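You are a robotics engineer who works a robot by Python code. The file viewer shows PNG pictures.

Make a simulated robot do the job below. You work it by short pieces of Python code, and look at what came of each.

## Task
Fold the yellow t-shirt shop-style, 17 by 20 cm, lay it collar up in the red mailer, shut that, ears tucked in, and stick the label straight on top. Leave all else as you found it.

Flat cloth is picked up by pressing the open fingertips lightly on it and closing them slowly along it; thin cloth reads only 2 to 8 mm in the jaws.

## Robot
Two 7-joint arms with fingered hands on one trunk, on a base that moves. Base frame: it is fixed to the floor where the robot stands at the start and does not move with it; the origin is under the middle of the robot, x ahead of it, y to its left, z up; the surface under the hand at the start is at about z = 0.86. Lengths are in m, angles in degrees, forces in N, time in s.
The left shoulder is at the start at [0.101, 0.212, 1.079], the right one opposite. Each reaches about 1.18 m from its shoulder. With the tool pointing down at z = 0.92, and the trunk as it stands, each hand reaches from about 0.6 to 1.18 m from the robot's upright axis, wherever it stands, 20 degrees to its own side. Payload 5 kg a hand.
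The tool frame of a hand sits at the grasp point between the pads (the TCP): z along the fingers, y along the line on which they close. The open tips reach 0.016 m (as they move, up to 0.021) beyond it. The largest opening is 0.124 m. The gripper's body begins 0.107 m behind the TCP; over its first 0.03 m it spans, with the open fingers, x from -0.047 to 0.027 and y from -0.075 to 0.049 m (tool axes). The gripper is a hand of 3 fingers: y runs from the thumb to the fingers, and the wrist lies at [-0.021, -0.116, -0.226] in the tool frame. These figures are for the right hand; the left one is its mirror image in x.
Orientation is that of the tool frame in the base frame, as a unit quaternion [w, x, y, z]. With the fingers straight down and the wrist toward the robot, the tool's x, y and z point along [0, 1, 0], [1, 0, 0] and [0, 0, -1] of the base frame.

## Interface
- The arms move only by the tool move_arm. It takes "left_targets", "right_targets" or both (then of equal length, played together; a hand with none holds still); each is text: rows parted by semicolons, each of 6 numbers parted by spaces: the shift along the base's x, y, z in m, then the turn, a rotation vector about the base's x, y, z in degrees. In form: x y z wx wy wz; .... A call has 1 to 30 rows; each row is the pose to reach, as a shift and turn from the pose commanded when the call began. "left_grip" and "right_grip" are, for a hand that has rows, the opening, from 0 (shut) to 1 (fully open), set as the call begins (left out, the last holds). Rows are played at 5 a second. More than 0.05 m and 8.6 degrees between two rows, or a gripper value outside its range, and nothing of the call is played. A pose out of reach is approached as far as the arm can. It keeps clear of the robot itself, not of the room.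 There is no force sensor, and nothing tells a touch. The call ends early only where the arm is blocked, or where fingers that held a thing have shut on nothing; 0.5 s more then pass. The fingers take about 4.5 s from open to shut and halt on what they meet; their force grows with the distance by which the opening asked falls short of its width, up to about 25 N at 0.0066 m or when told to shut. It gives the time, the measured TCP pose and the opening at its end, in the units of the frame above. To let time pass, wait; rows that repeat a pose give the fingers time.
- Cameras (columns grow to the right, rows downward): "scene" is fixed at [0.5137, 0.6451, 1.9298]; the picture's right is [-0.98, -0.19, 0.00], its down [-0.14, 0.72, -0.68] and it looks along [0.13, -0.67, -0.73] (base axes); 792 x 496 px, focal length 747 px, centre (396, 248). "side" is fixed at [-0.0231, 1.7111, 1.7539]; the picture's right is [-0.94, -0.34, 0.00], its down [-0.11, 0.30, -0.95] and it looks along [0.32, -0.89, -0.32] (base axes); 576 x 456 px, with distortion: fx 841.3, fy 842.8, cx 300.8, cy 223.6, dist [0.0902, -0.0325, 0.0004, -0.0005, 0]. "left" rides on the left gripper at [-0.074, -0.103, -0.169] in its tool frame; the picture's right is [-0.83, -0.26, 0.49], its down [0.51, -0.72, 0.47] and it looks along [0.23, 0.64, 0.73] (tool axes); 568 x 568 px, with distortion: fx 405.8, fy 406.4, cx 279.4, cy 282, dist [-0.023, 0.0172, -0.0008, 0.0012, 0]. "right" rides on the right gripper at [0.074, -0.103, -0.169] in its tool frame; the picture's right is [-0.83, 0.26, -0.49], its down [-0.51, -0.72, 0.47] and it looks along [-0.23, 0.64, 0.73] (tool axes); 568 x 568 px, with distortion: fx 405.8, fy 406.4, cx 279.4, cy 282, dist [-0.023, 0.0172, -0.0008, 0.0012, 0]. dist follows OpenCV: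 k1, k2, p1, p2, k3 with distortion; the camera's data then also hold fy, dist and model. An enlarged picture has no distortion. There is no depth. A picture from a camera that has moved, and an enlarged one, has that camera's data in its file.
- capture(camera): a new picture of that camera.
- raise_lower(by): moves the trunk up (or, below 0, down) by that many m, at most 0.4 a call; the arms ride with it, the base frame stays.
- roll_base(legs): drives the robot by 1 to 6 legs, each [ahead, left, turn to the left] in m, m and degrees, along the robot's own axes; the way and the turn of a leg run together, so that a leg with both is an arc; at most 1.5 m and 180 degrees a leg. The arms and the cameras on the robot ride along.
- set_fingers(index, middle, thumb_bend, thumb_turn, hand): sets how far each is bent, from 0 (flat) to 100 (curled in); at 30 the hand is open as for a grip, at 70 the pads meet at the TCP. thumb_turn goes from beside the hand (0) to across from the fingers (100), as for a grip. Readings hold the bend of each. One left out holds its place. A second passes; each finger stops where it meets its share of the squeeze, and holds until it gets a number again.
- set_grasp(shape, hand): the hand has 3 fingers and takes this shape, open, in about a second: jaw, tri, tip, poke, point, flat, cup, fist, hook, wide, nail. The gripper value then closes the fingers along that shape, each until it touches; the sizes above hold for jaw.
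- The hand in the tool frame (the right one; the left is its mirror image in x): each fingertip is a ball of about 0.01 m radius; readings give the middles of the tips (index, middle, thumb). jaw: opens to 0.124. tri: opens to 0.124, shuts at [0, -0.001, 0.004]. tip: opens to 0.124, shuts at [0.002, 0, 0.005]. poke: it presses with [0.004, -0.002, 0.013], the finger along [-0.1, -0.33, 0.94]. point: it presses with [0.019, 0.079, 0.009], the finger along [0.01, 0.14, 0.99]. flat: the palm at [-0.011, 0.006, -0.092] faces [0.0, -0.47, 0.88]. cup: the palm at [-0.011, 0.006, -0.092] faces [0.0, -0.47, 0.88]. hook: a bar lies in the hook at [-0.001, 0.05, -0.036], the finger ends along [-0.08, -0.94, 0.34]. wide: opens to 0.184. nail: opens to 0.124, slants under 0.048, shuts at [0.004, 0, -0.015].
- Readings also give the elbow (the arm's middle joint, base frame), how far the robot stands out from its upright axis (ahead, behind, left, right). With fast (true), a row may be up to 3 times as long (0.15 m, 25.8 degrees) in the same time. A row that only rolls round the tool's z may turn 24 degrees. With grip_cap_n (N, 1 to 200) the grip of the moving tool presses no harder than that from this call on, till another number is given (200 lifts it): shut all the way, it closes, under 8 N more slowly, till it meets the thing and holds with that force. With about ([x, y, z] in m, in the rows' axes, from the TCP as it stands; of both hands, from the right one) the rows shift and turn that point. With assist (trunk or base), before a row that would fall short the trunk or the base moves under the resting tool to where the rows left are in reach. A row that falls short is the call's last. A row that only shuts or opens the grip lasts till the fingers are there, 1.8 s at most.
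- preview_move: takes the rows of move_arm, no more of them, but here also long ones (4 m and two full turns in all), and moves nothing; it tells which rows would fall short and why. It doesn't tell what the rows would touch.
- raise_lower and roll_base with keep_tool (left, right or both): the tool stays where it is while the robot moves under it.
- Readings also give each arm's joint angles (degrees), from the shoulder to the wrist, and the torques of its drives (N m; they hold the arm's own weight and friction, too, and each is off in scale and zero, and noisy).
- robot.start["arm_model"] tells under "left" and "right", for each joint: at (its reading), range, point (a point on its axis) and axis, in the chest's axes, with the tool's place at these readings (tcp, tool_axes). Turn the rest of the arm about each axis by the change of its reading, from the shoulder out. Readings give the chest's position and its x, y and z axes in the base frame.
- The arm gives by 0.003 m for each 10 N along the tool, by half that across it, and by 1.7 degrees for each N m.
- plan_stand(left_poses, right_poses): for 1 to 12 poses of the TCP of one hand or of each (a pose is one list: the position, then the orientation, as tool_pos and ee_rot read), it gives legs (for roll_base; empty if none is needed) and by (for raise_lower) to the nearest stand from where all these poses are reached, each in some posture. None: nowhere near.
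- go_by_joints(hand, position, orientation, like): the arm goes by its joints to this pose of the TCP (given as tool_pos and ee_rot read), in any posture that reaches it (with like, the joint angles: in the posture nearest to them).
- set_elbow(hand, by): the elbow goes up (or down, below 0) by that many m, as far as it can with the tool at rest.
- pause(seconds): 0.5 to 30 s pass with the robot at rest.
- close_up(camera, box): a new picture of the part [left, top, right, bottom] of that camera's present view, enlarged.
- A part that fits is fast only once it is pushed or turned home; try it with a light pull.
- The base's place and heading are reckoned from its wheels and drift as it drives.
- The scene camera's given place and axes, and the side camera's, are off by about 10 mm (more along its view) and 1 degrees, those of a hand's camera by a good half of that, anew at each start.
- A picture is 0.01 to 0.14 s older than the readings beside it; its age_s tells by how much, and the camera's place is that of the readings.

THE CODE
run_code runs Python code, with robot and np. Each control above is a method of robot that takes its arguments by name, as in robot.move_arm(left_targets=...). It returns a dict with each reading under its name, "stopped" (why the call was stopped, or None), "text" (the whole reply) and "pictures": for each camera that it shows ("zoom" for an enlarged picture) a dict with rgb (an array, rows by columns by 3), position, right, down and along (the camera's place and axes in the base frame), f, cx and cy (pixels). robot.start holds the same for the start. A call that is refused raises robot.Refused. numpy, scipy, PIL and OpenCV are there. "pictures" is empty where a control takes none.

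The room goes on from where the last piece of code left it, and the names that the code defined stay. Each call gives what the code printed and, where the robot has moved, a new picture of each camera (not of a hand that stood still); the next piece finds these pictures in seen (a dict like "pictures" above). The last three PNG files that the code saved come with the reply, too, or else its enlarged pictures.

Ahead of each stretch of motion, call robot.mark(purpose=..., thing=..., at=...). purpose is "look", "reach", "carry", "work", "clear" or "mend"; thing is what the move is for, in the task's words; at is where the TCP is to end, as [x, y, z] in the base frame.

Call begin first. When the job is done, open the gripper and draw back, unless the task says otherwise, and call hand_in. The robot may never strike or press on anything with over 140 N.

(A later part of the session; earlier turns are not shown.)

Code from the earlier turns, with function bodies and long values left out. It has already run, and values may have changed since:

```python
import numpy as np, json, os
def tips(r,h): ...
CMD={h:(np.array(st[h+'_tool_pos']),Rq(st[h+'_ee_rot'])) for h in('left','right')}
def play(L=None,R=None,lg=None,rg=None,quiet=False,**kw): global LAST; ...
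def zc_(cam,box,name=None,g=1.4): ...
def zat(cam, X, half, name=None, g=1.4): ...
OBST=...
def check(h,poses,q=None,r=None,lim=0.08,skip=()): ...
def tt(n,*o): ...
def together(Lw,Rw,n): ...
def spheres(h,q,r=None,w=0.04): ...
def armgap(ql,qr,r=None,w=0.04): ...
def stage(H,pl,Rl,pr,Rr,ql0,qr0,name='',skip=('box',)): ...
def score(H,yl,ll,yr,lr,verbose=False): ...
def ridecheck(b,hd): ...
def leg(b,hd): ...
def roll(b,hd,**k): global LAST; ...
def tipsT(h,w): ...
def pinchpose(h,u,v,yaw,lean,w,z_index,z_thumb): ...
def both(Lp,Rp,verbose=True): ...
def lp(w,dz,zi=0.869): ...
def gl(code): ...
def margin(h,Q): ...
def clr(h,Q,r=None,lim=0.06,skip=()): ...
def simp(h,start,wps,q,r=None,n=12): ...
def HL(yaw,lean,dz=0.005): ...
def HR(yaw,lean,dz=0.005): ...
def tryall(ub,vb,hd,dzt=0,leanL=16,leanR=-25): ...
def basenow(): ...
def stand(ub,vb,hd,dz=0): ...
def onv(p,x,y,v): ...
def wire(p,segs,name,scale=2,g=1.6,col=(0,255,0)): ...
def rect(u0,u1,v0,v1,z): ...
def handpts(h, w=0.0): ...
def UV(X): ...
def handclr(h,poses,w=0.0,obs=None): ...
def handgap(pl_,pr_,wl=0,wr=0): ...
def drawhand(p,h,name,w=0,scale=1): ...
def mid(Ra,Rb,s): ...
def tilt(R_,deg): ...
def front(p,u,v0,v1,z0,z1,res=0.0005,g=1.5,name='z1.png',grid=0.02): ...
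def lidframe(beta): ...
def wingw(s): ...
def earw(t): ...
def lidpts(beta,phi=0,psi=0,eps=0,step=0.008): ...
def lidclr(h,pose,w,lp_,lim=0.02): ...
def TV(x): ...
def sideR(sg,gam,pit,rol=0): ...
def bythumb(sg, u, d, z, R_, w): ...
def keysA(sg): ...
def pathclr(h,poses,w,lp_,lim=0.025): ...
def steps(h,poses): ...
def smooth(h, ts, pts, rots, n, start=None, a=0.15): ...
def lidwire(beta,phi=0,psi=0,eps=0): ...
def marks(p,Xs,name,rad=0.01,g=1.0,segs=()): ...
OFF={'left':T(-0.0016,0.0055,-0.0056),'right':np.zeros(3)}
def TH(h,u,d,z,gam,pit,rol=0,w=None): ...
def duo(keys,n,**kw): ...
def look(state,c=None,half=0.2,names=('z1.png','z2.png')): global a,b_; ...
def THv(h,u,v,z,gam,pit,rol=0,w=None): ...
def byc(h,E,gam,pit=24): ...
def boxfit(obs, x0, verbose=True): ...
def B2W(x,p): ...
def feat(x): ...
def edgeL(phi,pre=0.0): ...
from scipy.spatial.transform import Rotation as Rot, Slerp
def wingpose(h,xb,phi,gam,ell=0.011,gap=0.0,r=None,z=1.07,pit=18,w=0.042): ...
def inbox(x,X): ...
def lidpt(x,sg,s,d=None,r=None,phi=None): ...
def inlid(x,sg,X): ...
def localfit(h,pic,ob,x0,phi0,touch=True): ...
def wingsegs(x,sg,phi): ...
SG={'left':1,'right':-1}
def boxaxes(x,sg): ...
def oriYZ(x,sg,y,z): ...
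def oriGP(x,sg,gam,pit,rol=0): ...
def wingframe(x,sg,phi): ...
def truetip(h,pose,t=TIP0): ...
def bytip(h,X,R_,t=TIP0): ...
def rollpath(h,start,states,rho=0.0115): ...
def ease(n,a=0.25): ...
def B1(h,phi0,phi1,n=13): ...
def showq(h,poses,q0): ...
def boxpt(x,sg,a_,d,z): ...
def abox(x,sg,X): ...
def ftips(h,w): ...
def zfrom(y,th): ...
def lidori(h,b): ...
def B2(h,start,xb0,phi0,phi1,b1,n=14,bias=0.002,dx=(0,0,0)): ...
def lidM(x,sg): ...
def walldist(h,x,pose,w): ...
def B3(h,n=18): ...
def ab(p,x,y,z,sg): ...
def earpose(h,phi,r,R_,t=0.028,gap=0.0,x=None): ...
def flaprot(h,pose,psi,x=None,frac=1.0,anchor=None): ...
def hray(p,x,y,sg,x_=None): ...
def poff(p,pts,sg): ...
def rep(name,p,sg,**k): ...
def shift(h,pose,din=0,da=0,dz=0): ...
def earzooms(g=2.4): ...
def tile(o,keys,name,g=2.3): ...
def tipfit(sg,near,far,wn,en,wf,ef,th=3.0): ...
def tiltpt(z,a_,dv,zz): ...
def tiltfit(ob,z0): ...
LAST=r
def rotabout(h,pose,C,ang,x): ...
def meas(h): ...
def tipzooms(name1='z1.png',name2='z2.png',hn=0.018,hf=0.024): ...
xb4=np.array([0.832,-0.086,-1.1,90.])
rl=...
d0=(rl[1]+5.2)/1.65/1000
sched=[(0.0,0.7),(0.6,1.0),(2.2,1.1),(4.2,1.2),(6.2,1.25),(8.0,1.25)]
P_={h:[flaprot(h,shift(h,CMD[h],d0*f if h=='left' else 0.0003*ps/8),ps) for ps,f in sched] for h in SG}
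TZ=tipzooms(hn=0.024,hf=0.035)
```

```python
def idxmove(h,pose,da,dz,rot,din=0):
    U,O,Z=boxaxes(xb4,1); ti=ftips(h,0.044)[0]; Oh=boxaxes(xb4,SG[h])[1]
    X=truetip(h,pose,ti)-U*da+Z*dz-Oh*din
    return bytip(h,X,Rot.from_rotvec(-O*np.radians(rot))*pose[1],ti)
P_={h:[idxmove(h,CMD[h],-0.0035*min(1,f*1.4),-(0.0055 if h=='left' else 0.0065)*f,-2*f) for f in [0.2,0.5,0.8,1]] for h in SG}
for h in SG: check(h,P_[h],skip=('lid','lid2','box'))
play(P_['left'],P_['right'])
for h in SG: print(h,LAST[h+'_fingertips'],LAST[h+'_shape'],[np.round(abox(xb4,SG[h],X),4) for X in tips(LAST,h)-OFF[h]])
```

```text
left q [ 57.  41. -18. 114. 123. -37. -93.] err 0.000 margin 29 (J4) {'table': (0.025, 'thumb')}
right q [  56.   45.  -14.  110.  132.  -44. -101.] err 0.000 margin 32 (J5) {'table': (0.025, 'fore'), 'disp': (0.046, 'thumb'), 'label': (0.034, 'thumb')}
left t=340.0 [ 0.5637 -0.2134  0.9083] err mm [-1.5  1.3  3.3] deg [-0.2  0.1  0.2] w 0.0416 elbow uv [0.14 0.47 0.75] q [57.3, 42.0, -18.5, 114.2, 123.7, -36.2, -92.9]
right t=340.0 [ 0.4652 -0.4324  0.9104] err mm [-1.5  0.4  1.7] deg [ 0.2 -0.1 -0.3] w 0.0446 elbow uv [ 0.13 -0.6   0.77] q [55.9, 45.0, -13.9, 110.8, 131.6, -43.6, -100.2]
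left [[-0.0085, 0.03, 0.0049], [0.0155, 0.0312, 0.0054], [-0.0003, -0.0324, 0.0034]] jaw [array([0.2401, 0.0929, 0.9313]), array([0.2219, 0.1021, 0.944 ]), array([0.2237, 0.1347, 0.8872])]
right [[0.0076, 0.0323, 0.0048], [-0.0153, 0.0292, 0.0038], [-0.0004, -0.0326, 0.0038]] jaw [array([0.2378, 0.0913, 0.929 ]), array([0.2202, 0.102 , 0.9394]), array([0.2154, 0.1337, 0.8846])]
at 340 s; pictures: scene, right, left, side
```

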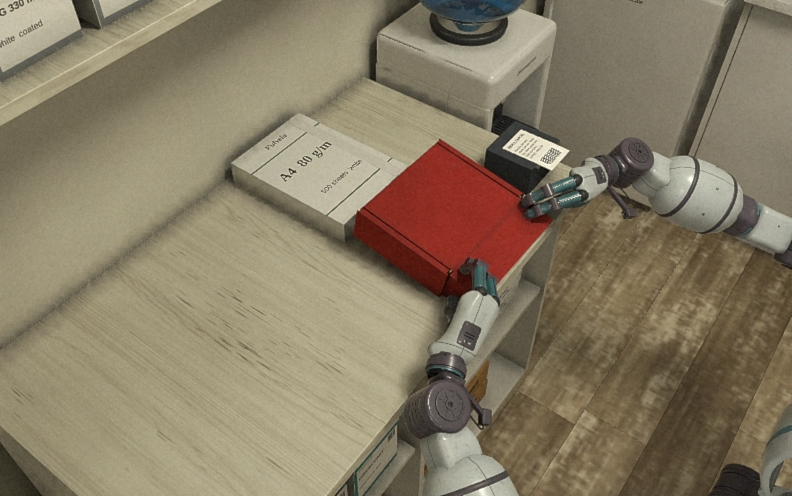

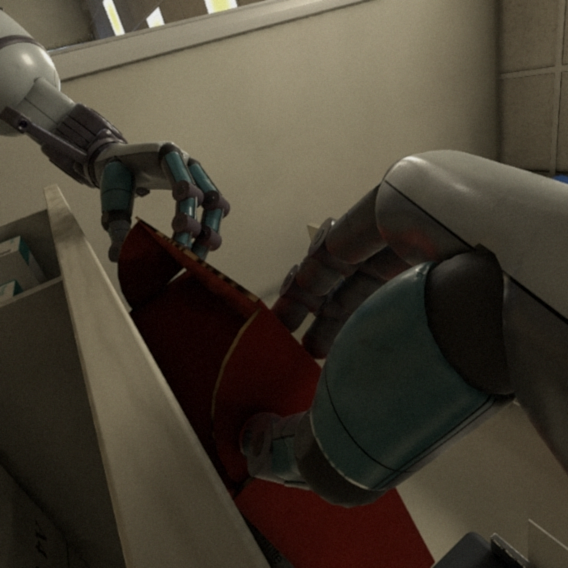

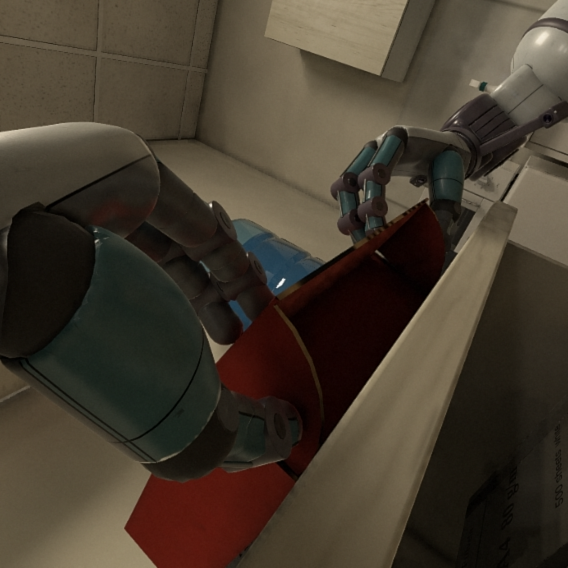

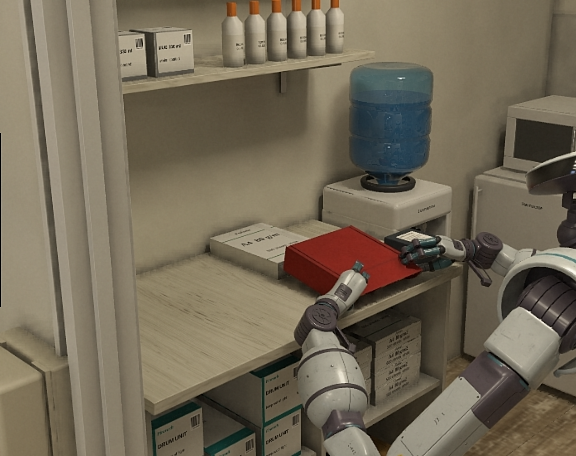

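```python
EZ=earzooms(); tile(EZ,['leftfar','rightfar'],'z1.png',g=3.0)
q5=zat('scene',boxpt(xb4,1,0.21,0.125,0.895),0.05,'z2.png',g=2.4)
b_=zc_('side',[275,210,440,335],'z3.png')
```

```text
at 340 s; pictures: z1.png, z2.png, z3.png
```

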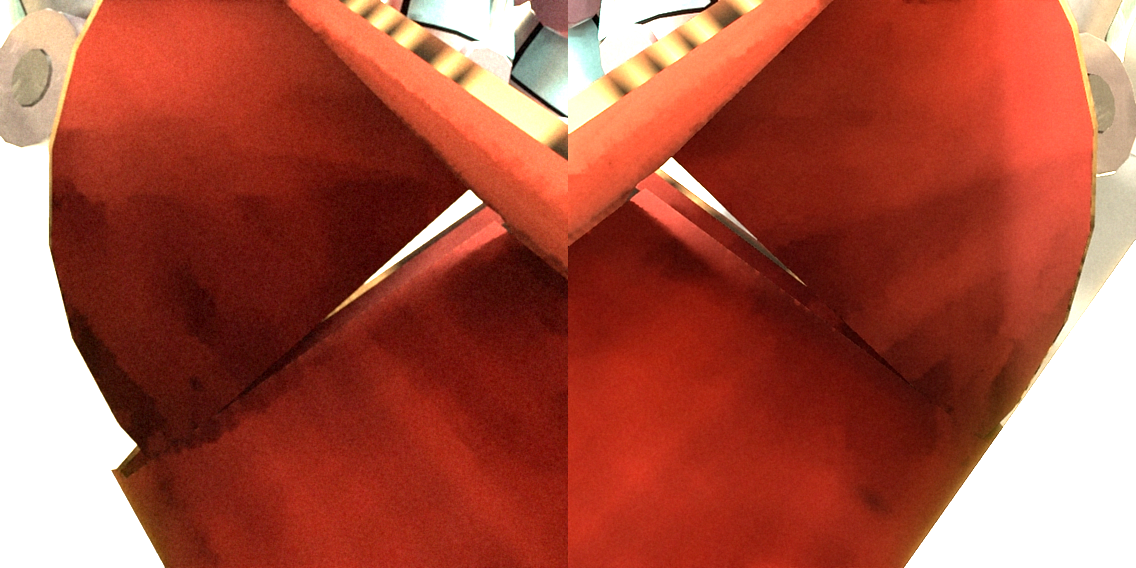

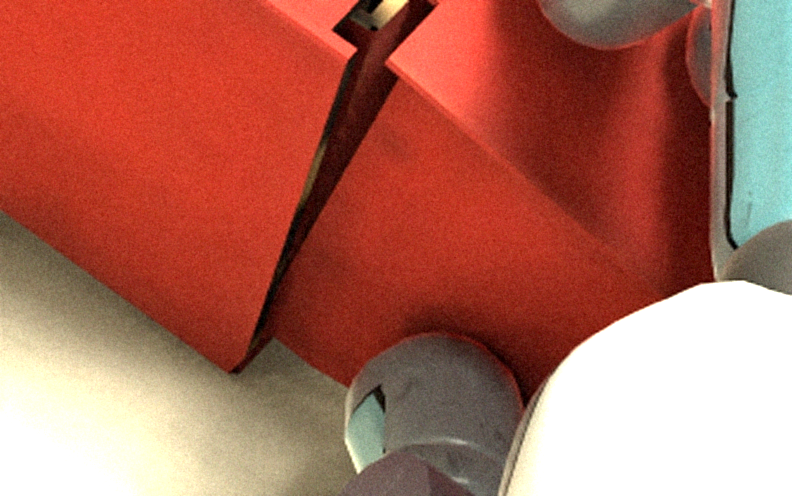

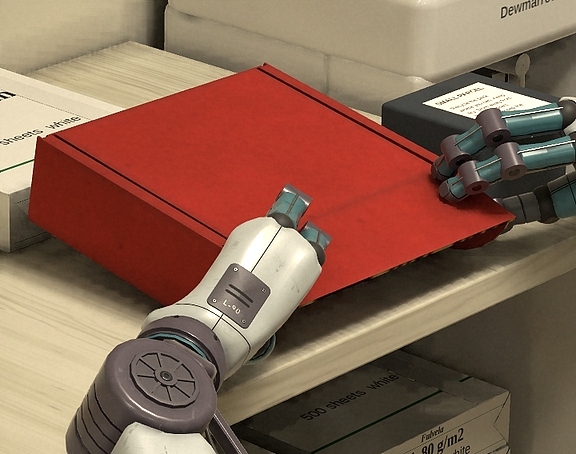

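```python
a=zc_('scene',[345,125,585,315],'z1.png',g=1.6)
for h in SG: print(h,LAST[h+'_joint torques'])
q1=zat('left',boxpt(xb4,-1,0.195,0.126,0.872),0.02,None); q2=zat('right',boxpt(xb4,1,0.195,0.126,0.872),0.02,None)
q3=zat('left',boxpt(xb4,1,0.195,0.126,0.875),0.018,None); q4=zat('right',boxpt(xb4,-1,0.195,0.126,0.875),0.018,None)
tile({'a':q3,'b':q2},'ab','z2.png',g=4.5); tile({'a':q4,'b':q1},'ab','z3.png',g=4.5)
print(OBST['a4'],OBST['label'],OBST['disp'])
```

```text
left [23.35, 18.1, 9.99, 8.79, 0.48, 0.25, 0.19]
right [23.47, 17.52, 13.03, 8.97, 1.02, 0.93, 0.11]
([0.87, -0.18, 0.86], [1.18, 0.045, 0.92]) ([0.612, -0.39, 0.92], [0.735, -0.305, 0.937]) ([0.64, -0.41, 0.86], [0.79, -0.285, 0.936])
at 340 s; pictures: z1.png, z2.png, z3.png
```

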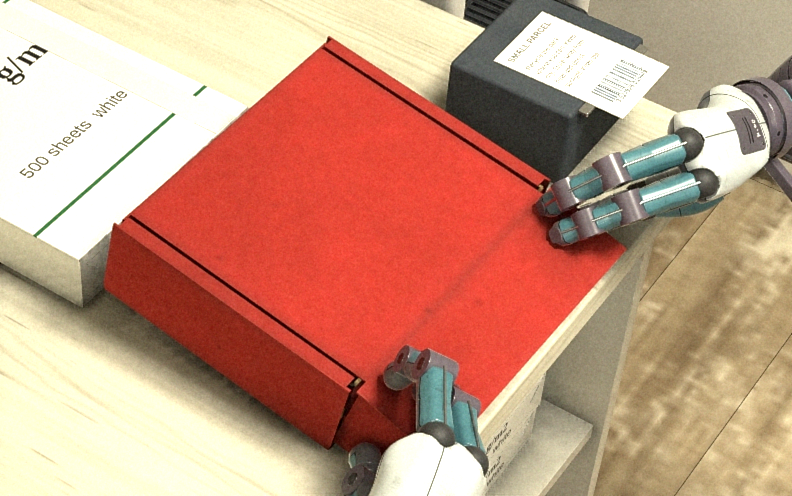

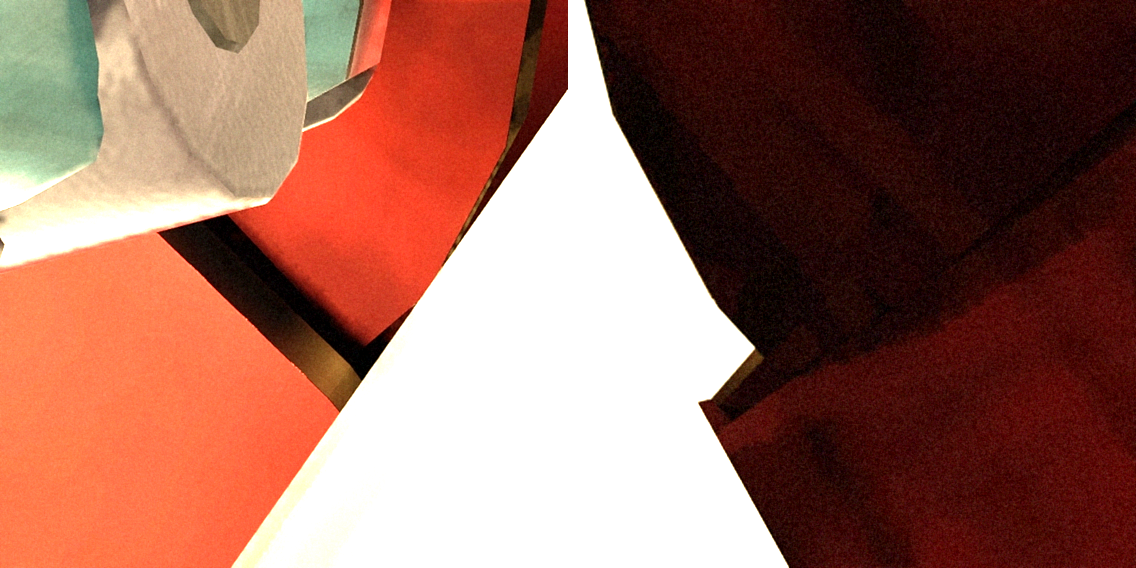

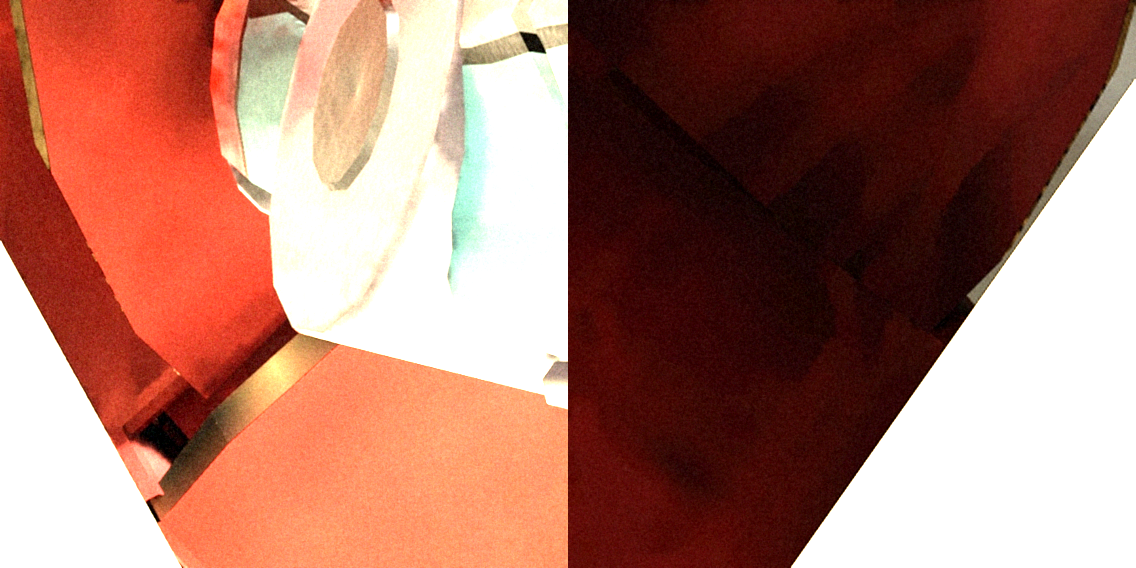

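```python
ob=[(a,(0.0,0.1305,0.937),113,226,1),(a,(0.0,0.1305,0.862),104,288,1),(a,(0.0,-0.1305,0.938),329,37,1),(a,(0.2035,0.1305,0.861),329,448,1),(a,(0.2035,0.1305,0.937),351,390,1),
(b_,(0.0,0.1305,0.937),38,137,1),(b_,(0.0,0.1305,0.862),28,218,1),(b_,(0.0,-0.1305,0.938),264,63,1)]
ZT=tiltfit(ob,[0.85,-0.086,-1,10])
xb8=np.array([ZT[0],ZT[1],ZT[2],90.]); Cb=boxpt(xb8,1,0.2035,0,0.861); TL=ZT[3]
FTn={h:np.array(LAST[h+'_fingertips']) for h in SG}
for h in SG:
    pf=rotabout(h,CMD[h],Cb,-TL,xb8); print(h,[np.round(abox(xb8,SG[h],truetip(h,pf,t)+meas(h)),4) for t in FTn[h]])
```

```text
[ 0.8483 -0.0855 -0.694  10.3637] [ 2.8 -1.   1.3  1.7 -0.9 -0.5 -1.3  1.7 -2.  -1.2  0.7 -0.5  0.3  1.5 -0.7 -2. ]
left [array([0.2429, 0.0938, 0.9392]), array([0.2227, 0.1029, 0.9485]), array([0.2343, 0.1356, 0.8929])]
right [array([0.2422, 0.0904, 0.9368]), array([0.223 , 0.1011, 0.944 ]), array([0.2282, 0.1329, 0.8892])]
at 340 s; pictures: none, as the robot has not moved
```

```python
xb9=np.array([0.818,-0.076,0.0,90.])
def carrybox(h,pose,x0,x1):
    X=inbox(x0,truetip(h,pose)); Rz=Rot.from_rotvec([0,0,np.radians(x1[2]-x0[2])])
    return bytip(h,B2W(x1,X),Rz*pose[1])
P_={}
for h,yU,th,at in [('left',0.20,24,0.238),('right',0.10,27,0.233)]:
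    sg=SG[h]; e=meas(h); e[2]-=0.002 if h=='left' else 0.0012; P=[]
    for f,g in [(0.06,0.03),(0.22,0.13),(0.43,0.3),(0.65,0.5),(0.85,0.7),(0.97,0.87),(1,0.97)]:
        P.append(carrybox(h,shift(h,rotabout(h,CMD[h],Cb,-TL*f,xb8),-0.0013*min(1,f*3)),xb8,xb8+(xb9-xb8)*g))
    pf=carrybox(h,shift(h,rotabout(h,CMD[h],Cb,-TL,xb8),-0.0013),xb8,xb9); X0=abox(xb9,sg,truetip(h,pf,FTn[h][2])+e)
    y=(yU,0.6,0.8); R1=oriYZ(xb9,sg,y,zfrom(y,th)); sl=Slerp([0,1],Rot.concatenate([pf[1],R1]))
    zi=R1.apply(FTn[h][0]-FTn[h][2])[2]; X1=np.array([at,X0[1],0.9450-zi])
    for f,g,up in [(0.08,0.4,0.001),(0.3,0.8,0.002),(0.58,1,0.002),(0.85,1,0.001),(1,1,0)]:
        X=X0+(X1-X0)*g; P.append(bytip(h,boxpt(xb9,sg,X[0],X[1],X[2]+up)-e,sl(f),FTn[h][2]))
    P_[h]=P
    for k in [6,7,8,9,11]: print(h,k,[np.round(abox(xb9,sg,truetip(h,P[k],t)+e),4) for t in FTn[h]])
    print(steps(h,P)); check(h,P,skip=('lid','lid2','box'))
    P2=[flaprot(h,P[-1],s,xb9,frac=0.8,anchor=FTn[h][0]) for s in [4,8,12,16,20,24,30]]
    check(h,P+P2,skip=('lid','lid2','box'))
```

```text
left 6 [array([0.242 , 0.095 , 0.9372]), array([0.2217, 0.104 , 0.9465]), array([0.2333, 0.1367, 0.8909])]
left 7 [array([0.2433, 0.0952, 0.9412]), array([0.2229, 0.1042, 0.95  ]), array([0.2358, 0.1369, 0.8946])]
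left 8 [array([0.2417, 0.0953, 0.9454]), array([0.2208, 0.1044, 0.9529]), array([0.2373, 0.1369, 0.8984])]
left 9 [array([0.2385, 0.0954, 0.9471]), array([0.217 , 0.1046, 0.9529]), array([0.238 , 0.1369, 0.8998])]
left 11 [array([0.2325, 0.0956, 0.945 ]), array([0.2106, 0.105 , 0.9481]), array([0.238 , 0.1369, 0.8978])]
(np.float64(0.005), np.float64(4.7))
left q [ 69.  56. -33. 117. 120. -28. -56.] err 0.000 margin 25 (J4) {'table': (0.025, 'thumb')}
left q [ 56.  44. -19. 116. 124. -34. -89.] err 0.000 margin 25 (J4) {'table': (0.025, 'thumb')}
right 6 [array([0.2414, 0.0918, 0.9356]), array([0.2221, 0.1026, 0.9428]), array([0.2273, 0.1344, 0.888 ])]
right 7 [array([0.2431, 0.0916, 0.9399]), array([0.2238, 0.1024, 0.9467]), array([0.2301, 0.1342, 0.892 ])]
right 8 [array([0.242 , 0.0915, 0.9445]), array([0.2225, 0.1026, 0.9503]), array([0.232 , 0.1342, 0.896 ])]
right 9 [array([0.2391, 0.0914, 0.9466]), array([0.2195, 0.1029, 0.9512]), array([0.233 , 0.1342, 0.8975])]
right 11 [array([0.2332, 0.0915, 0.945 ]), array([0.2136, 0.1035, 0.9477]), array([0.233 , 0.1342, 0.8955])]
(np.float64(0.005), np.float64(3.8))
right q [ 63.  57. -25. 116. 129. -32. -70.] err 0.000 margin 28 (J4) {'table': (0.026, 'fore'), 'disp': (0.046, 'thumb'), 'label': (0.034, 'thumb')}
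right q [  53.   44.  -13.  114.  130.  -40. -100.] err 0.000 margin 28 (J4) {'table': (0.026, 'fore'), 'disp': (0.046, 'thumb'), 'label': (0.034, 'thumb')}
at 340 s; pictures: none, as the robot has not moved
```

```python
robot.mark(purpose='mend',thing='mailer ears',at=[float(v) for v in P_['left'][-1][0]])
play(P_['left'],P_['right'])
xb4=xb9
for h in SG: print(h,LAST[h+'_fingertips'],LAST[h+'_shape'],[np.round(abox(xb4,SG[h],X),4) for X in tips(LAST,h)-OFF[h]])
a=zc_('scene',[345,125,585,315],'z1.png',g=1.6)
b_=zc_('side',[275,210,440,335],'z3.png')
```

```text
left t=343.1 [ 0.5529 -0.199   0.9197] err mm [0.3 0.9 1.3] deg [0.3 0.5 0.4] w 0.0406 elbow uv [0.16 0.55 0.86] q [70.1, 56.7, -33.8, 117.5, 119.5, -27.0, -54.8]
right t=343.1 [ 0.453  -0.4211  0.9235] err mm [-0.3 -0.3  0.5] deg [-0.2  0.1 -0.3] w 0.0479 elbow uv [ 0.13 -0.66  0.85] q [63.5, 57.4, -25.5, 116.1, 128.5, -31.2, -70.0]
left [[-0.0079, 0.0309, 0.0054], [0.0155, 0.0312, 0.0054], [-0.0003, -0.0324, 0.0034]] jaw [array([0.2294, 0.0954, 0.9454]), array([0.2084, 0.1055, 0.9478]), array([0.2366, 0.1374, 0.8979])]
right [[0.0076, 0.0323, 0.0048], [-0.0149, 0.0332, 0.0045], [0.0005, -0.0338, 0.0046]] jaw [array([0.2317, 0.0915, 0.9449]), array([0.2118, 0.1006, 0.9503]), array([0.2323, 0.1342, 0.8939])]
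at 343 s; pictures: scene, right, left, side, z1.png, z3.png
```

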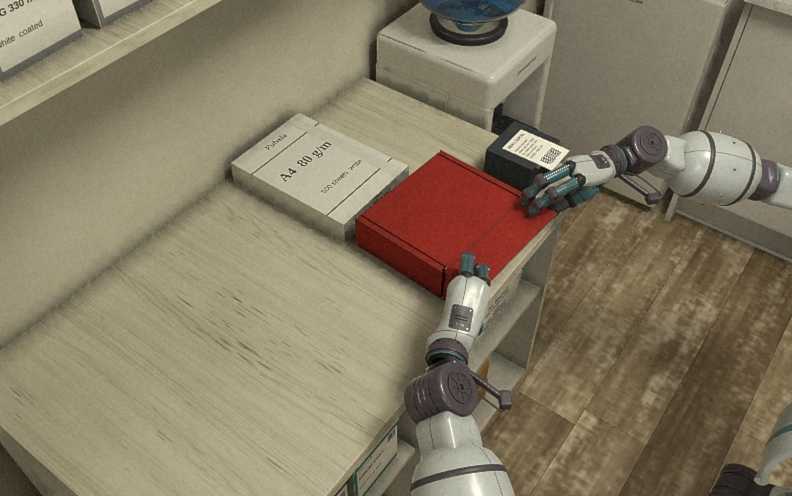

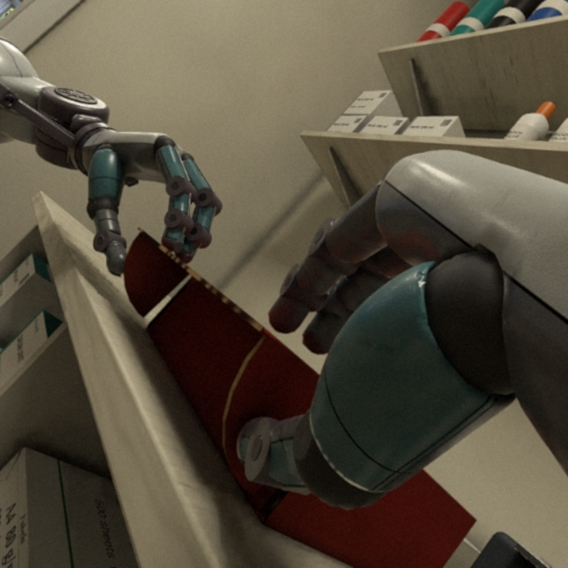

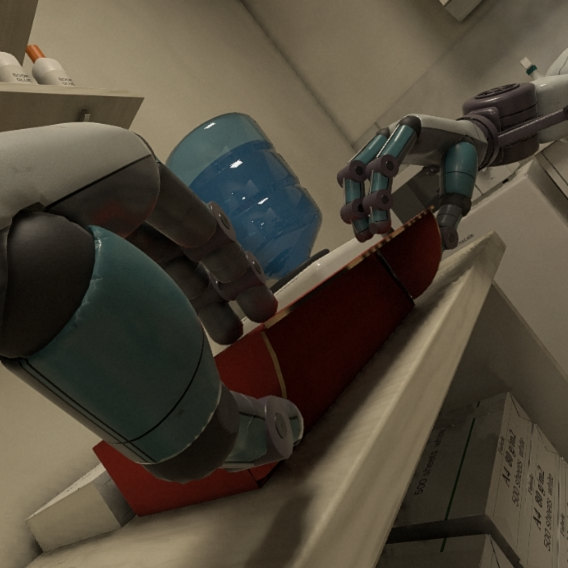

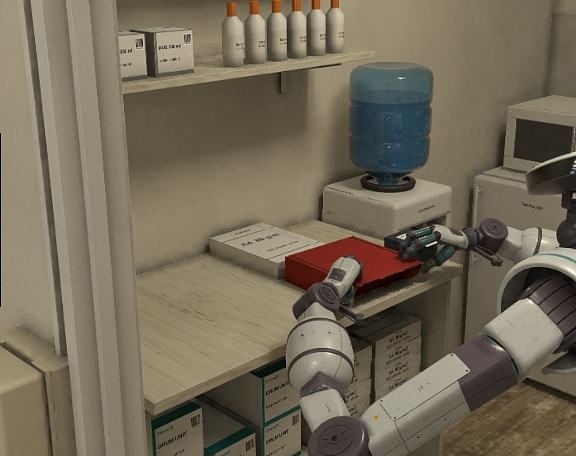

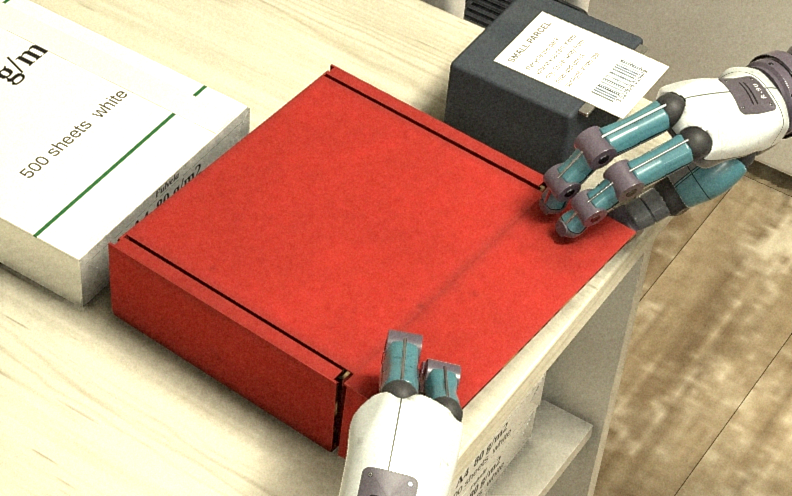

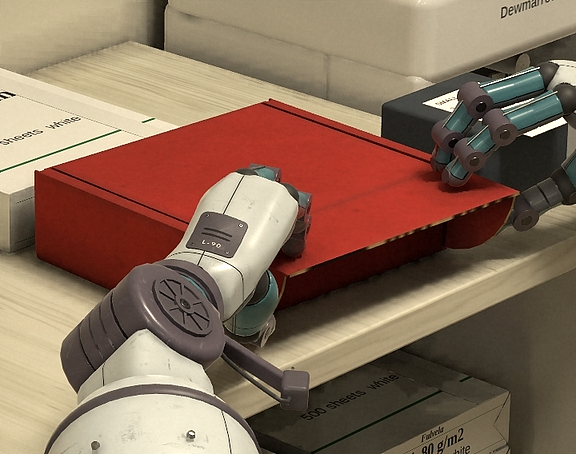

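```python
TZ=tipzooms(hn=0.022,hf=0.028)
```

```text
at 343 s; pictures: z1.png, z2.png
```

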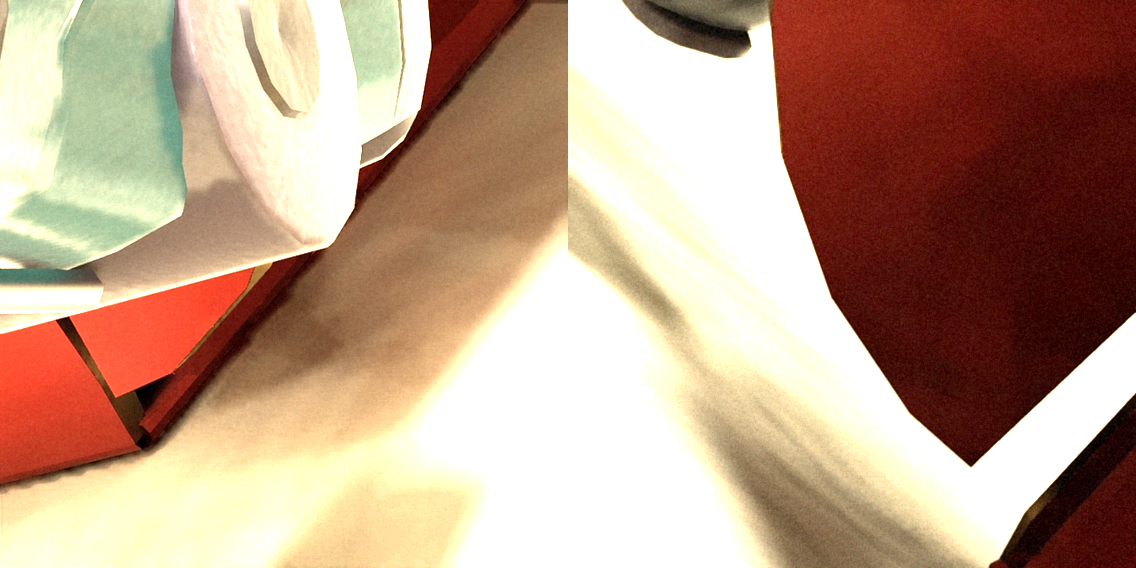

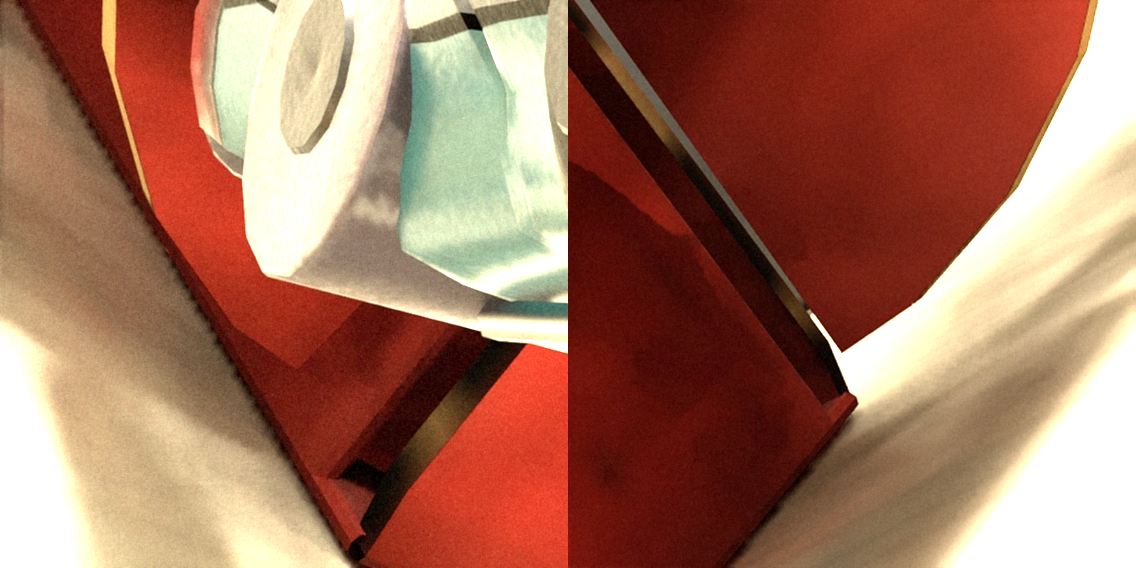

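```python
ob=[(a,(0.0,0.1305,0.937),110,245,1),(a,(0.0,0.1305,0.862),112,313,1),(a,(0.0,-0.1305,0.938),333,65,1),(a,(0.2035,0.1305,0.861),333,451,1),(a,(0.2035,0.1305,0.937),335,382,1),
(b_,(0.0,0.1305,0.937),35,172,1),(b_,(0.0,0.1305,0.862),37,259,1),(b_,(0.0,-0.1305,0.938),269,98,1)]
ZT=tiltfit(ob,[0.835,-0.08,-1,0])
xb4=np.array([ZT[0],ZT[1],ZT[2],90.])
for h in SG: print(h,[np.round(abox(xb4,SG[h],X),4) for X in tips(LAST,h)-OFF[h]])
rl=tipfit(1,TZ['leftnear'],TZ['leftfar'],[(56,320),(112,405)],(114,398),[(1136-568,394),(1024-568,513)],(970-568,467),th=2.8)
rr=tipfit(-1,TZ['rightnear'],TZ['rightfar'],[(526,344),(392,495)],(298,369),[(6,0),(832-568,347)],(842-568,352),th=2.8)
```

```text
[ 0.8389 -0.0948 -3.5454  0.0688] [ 0.8 -0.5  2.7  2.6 -1.4  0.  -2.8  0.9  0.1 -1.3  0.9 -1.1 -0.  -0.7  0.  -0.6]
left [array([0.2569, 0.0985, 0.9454]), array([0.2366, 0.1099, 0.9478]), array([0.2666, 0.1399, 0.8979])]
right [array([0.2476, 0.0882, 0.9449]), array([0.2273, 0.096 , 0.9503]), array([0.2456, 0.1308, 0.8939])]
tip da 7.5 dd 2.3 wall [0.2 2.7] z 0.866
tip da 7.2 dd -10.6 wall [1.9 4.8] z 0.867
at 343 s; pictures: none, as the robot has not moved
```

```python
FTn={h:np.array(LAST[h+'_fingertips']) for h in SG}
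yN=(0.15,0.6,0.8); W_={}
for h in SG:
    sg=SG[h]; e=meas(h); R1=oriYZ(xb4,sg,yN,zfrom(yN,27)); sl=Slerp([0,1],Rot.concatenate([CMD[h][1],R1]))
    X0=abox(xb4,sg,truetip(h,CMD[h],FTn[h][2])+e); zi=R1.apply(FTn[h][0]-FTn[h][2])[2]; z1=0.9452-zi; d1=0.1358
    a1=0.235 if h=='left' else 0.2345
    ks=[(X0[0],0.150,X0[2]+0.004,0.2),((X0[0]+a1)/2,0.156,z1+0.006,0.6),(a1,0.152,z1+0.005,0.95),(a1,d1,z1,1)]
    W_[h]=[bytip(h,boxpt(xb4,sg,k[0],k[1],k[2])-e,sl(k[3]),FTn[h][2]) for k in ks]
Lp,Rp=together(W_['left'],W_['right'],10)
for h,P in [('left',Lp),('right',Rp)]:
    print(h,[np.round(abox(xb4,SG[h],truetip(h,P[-1],t)+meas(h)),4) for t in FTn[h]],steps(h,P)); check(h,P,skip=('lid','lid2','box'))
    P2=[flaprot(h,P[-1],s,xb4,frac=0.7,anchor=FTn[h][0]) for s in [4,8,12,16,20,24,30]]
    check(h,P+P2,skip=('lid','lid2','box'))
```

```text
left [array([0.2314, 0.0935, 0.9452]), array([0.2107, 0.1037, 0.9493]), array([0.235 , 0.1358, 0.8976])] (np.float64(0.008), np.float64(0.9))
left q [ 71.  51. -32. 112. 122. -33. -64.] err 0.000 margin 26 (J4) {'table': (0.042, 'thumb')}
left q [ 61.  41. -20. 110. 125. -39. -92.] err 0.000 margin 26 (J4) {'table': (0.016, 'fore')}
right [array([0.2309, 0.0933, 0.9452]), array([0.211 , 0.1029, 0.9498]), array([0.2345, 0.1358, 0.8942])] (np.float64(0.01), np.float64(1.0))
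right q [ 66.  60. -29. 117. 125. -25. -64.] err 0.000 margin 26 (J4) {'table': (0.047, 'thumb'), 'disp': (0.053, 'thumb'), 'label': (0.039, 'thumb')}
right q [ 54.  48. -15. 115. 127. -32. -92.] err 0.000 margin 26 (J4) {'table': (0.031, 'thumb'), 'disp': (0.05, 'thumb'), 'label': (0.039, 'thumb')}
at 343 s; pictures: none, as the robot has not moved
```

```python
robot.mark(purpose='mend',thing='mailer ears',at=[float(v) for v in Lp[-1][0]])
play(Lp,Rp)
for h in SG: print(h,LAST[h+'_fingertips'],LAST[h+'_shape'],[np.round(abox(xb4,SG[h],X),4) for X in tips(LAST,h)-OFF[h]])
a=zc_('scene',[345,125,585,315],'z1.png',g=1.6)
b_=zc_('side',[275,210,440,335],'z3.png')
```

```text
left t=345.8 [ 0.5759 -0.2166  0.9202] err mm [0.4 1.  1.9] deg [-0.1  0.3  0.1] w 0.0393 elbow uv [0.18 0.52 0.83] q [70.7, 50.7, -31.0, 111.9, 121.3, -33.7, -62.7]
right t=345.8 [ 0.462  -0.4316  0.9233] err mm [-0.9  0.3  0. ] deg [-0.1  0.   0.1] w 0.0482 elbow uv [ 0.13 -0.67  0.87] q [66.2, 60.4, -29.8, 117.1, 125.7, -24.4, -64.4]
left [[-0.0079, 0.0309, 0.0054], [0.0155, 0.0312, 0.0054], [0.0014, -0.0325, 0.0043]] jaw [array([0.2312, 0.0937, 0.9458]), array([0.2106, 0.1039, 0.9499]), array([0.2332, 0.136 , 0.8977])]
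right [[0.0076, 0.0323, 0.0048], [-0.0149, 0.0332, 0.0045], [-0.0002, -0.035, 0.0026]] jaw [array([0.2317, 0.093 , 0.9447]), array([0.2119, 0.1026, 0.9494]), array([0.2357, 0.138 , 0.8941])]
at 346 s; pictures: scene, right, left, side, z1.png, z3.png
```

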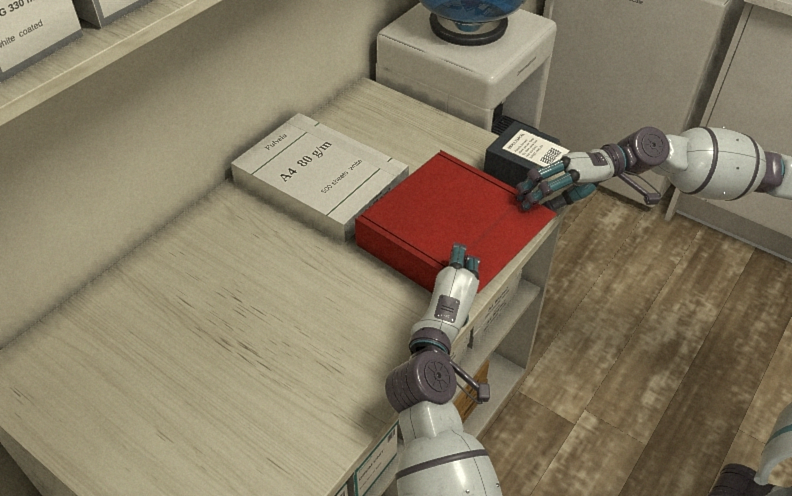

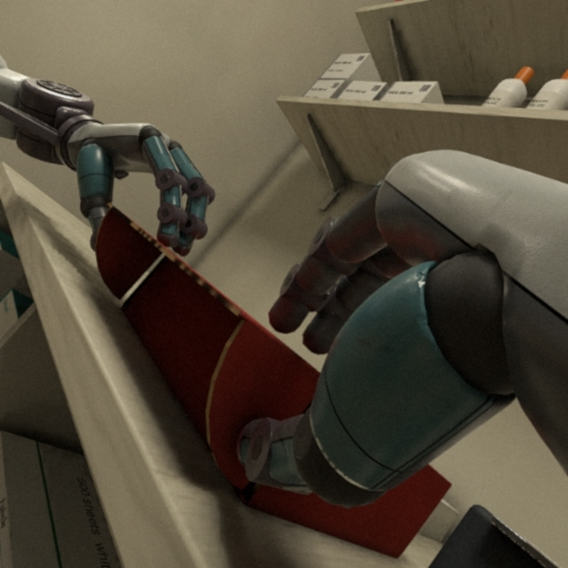

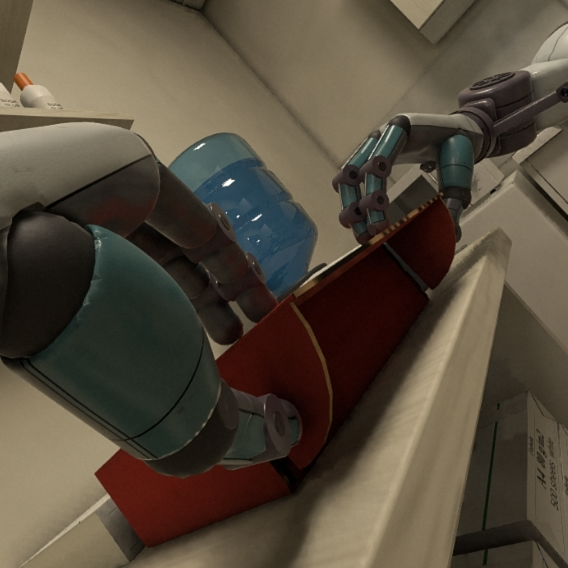

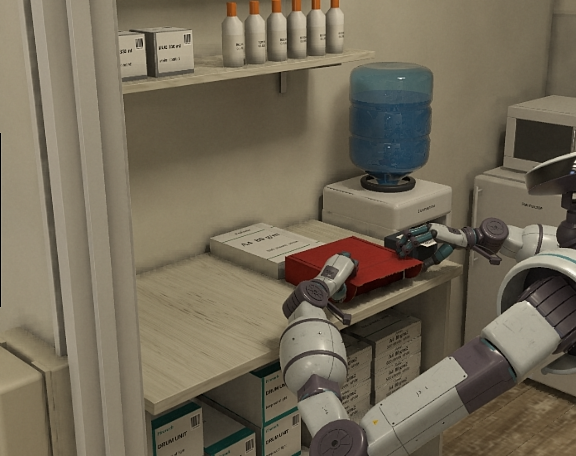

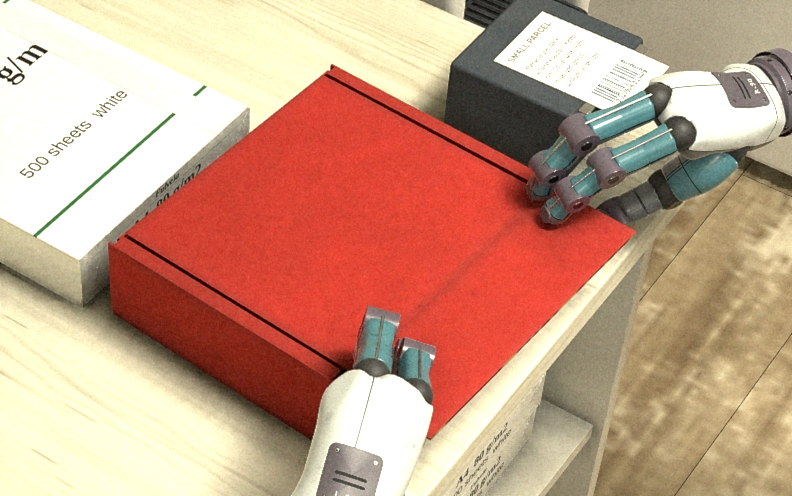

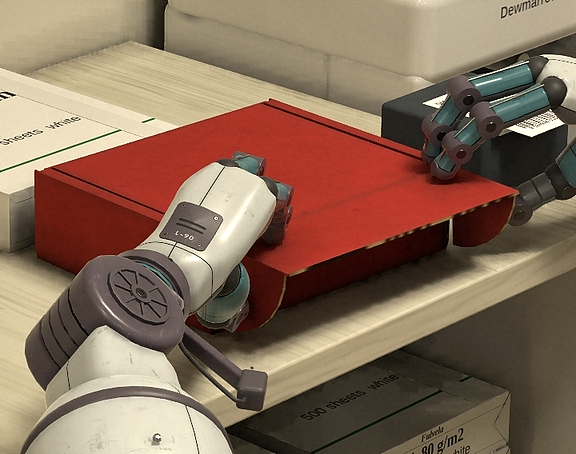

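```python
TZ=tipzooms(hn=0.02,hf=0.025)
```

```text
at 346 s; pictures: z1.png, z2.png
```

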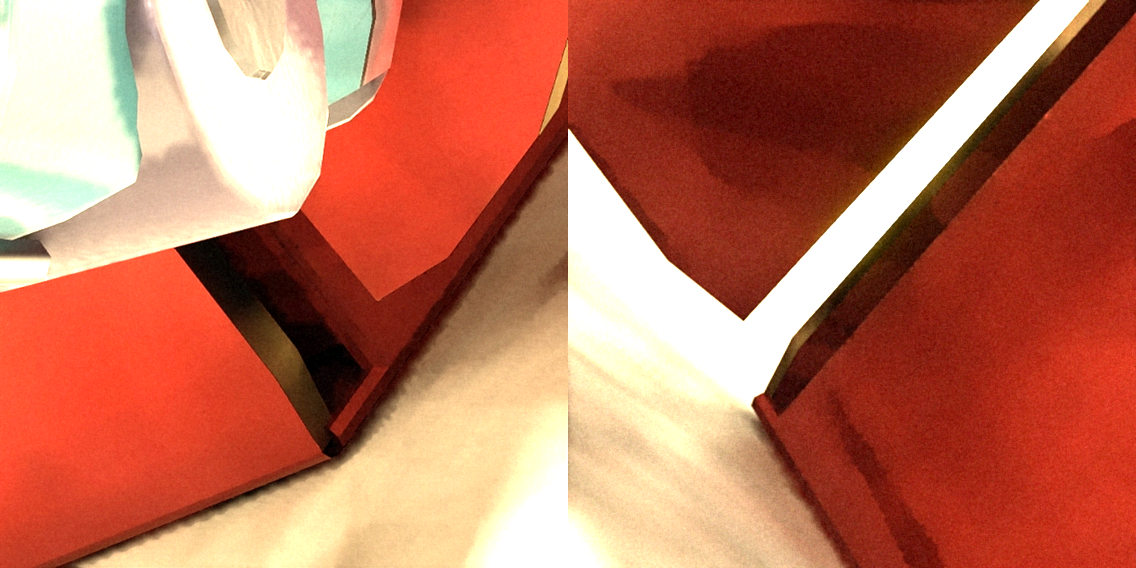

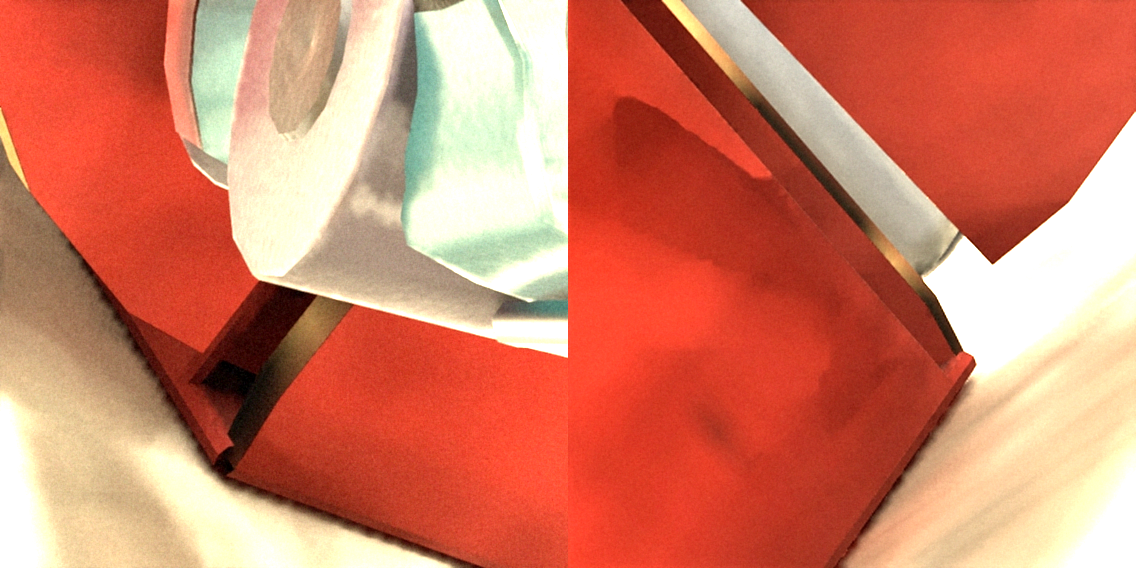

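```python
rl=tipfit(1,TZ['leftnear'],TZ['leftfar'],[(174,248),(277,381)],(380,301),[(1090-568,0),(793-568,336)],(743-568,321),th=2.8)
rr=tipfit(-1,TZ['rightnear'],TZ['rightfar'],[(352,306),(283,394)],(203,353),[(684-568,0),(933-568,293)],(992-568,264),th=2.8)
```

```text
tip da 8.0 dd -6.6 wall [0.9 2.3] z 0.864
tip da 7.9 dd -2.9 wall [1.2 5.5] z 0.868
at 346 s; pictures: none, as the robot has not moved
```

```python
P_={h:[shift(h,flaprot(h,shift(h,CMD[h],(0.002 if h=='right' else 0.0)*min(1,f*2)),6*f),dz=-(0.0022 if h=='left' else 0.0016)*f,da=-0.0008*f) for f in [0.18,0.5,0.82,1]] for h in SG}
robot.mark(purpose='work',thing='mailer ears',at=[float(v) for v in P_['left'][-1][0]])
play(P_['left'],P_['right'])
for h in SG: print(h,LAST[h+'_fingertips'],LAST[h+'_shape'],[np.round(abox(xb4,SG[h],X),4) for X in tips(LAST,h)-OFF[h]])
```

```text
left t=347.5 [ 0.5768 -0.2173  0.9169] err mm [-0.9  1.4  3.2] deg [ 0.1  0.2 -0. ] w 0.0429 elbow uv [0.17 0.5  0.81] q [67.2, 48.2, -27.3, 111.8, 122.2, -34.7, -70.8]
right t=347.5 [ 0.4653 -0.4313  0.92  ] err mm [-0.8  0.   0.7] deg [-0.   0.3 -0.3] w 0.0482 elbow uv [ 0.13 -0.66  0.85] q [62.2, 57.5, -25.7, 117.1, 125.6, -24.9, -71.7]
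left [[-0.009, 0.0319, 0.0048], [0.0155, 0.0312, 0.0054], [-0.0003, -0.0316, 0.0044]] jaw [array([0.2334, 0.0928, 0.9432]), array([0.2121, 0.1036, 0.9486]), array([0.2305, 0.1345, 0.8947])]
right [[0.0076, 0.0323, 0.0048], [-0.0149, 0.0332, 0.0045], [-0.0001, -0.0341, 0.0029]] jaw [array([0.2309, 0.0912, 0.9413]), array([0.2117, 0.1009, 0.948 ]), array([0.23  , 0.1354, 0.8912])]
at 348 s; pictures: scene, right, left, side
```

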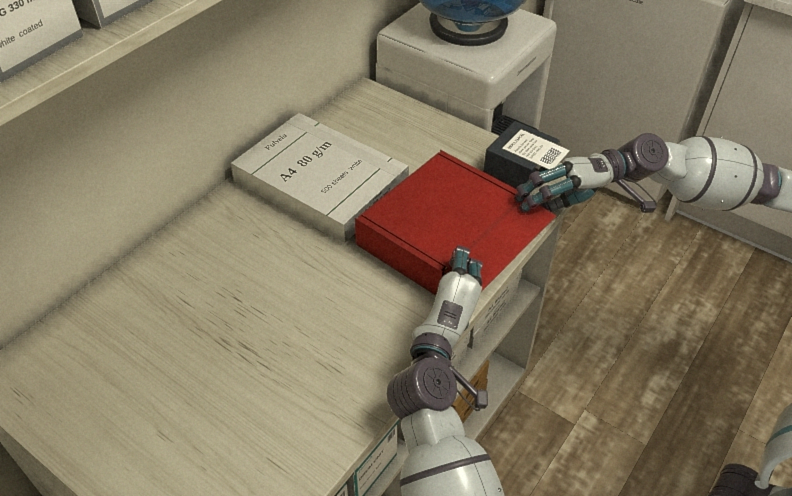

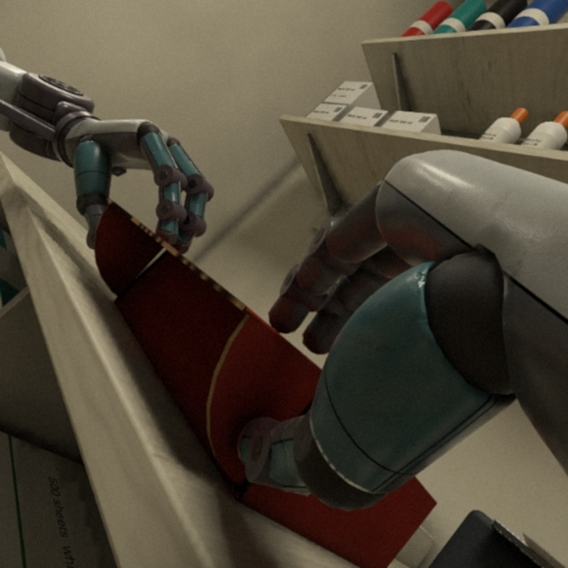

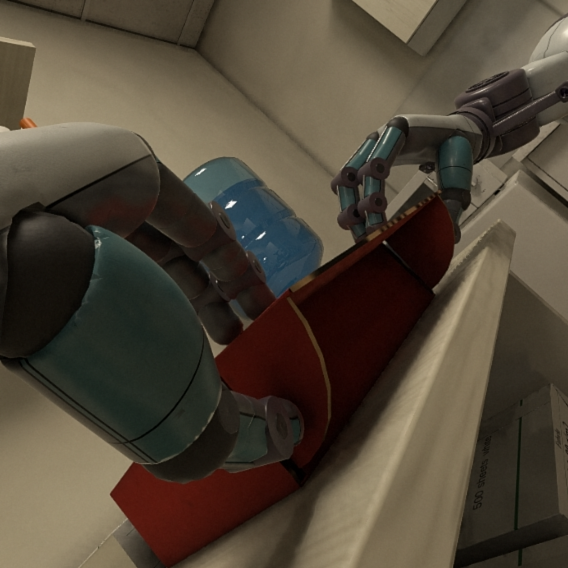

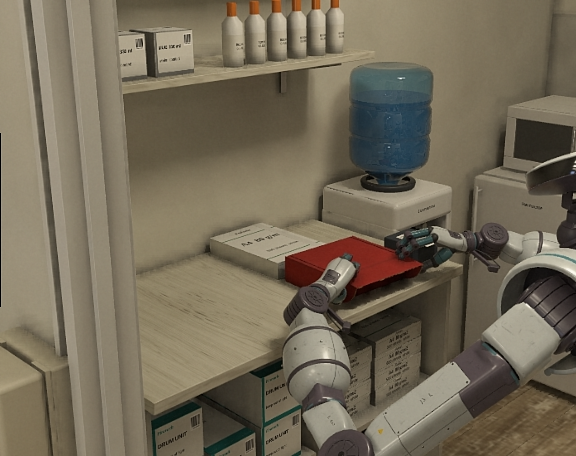

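```python
TZ=tipzooms(hn=0.014,hf=0.02)
```

```text
at 348 s; pictures: z1.png, z2.png
```

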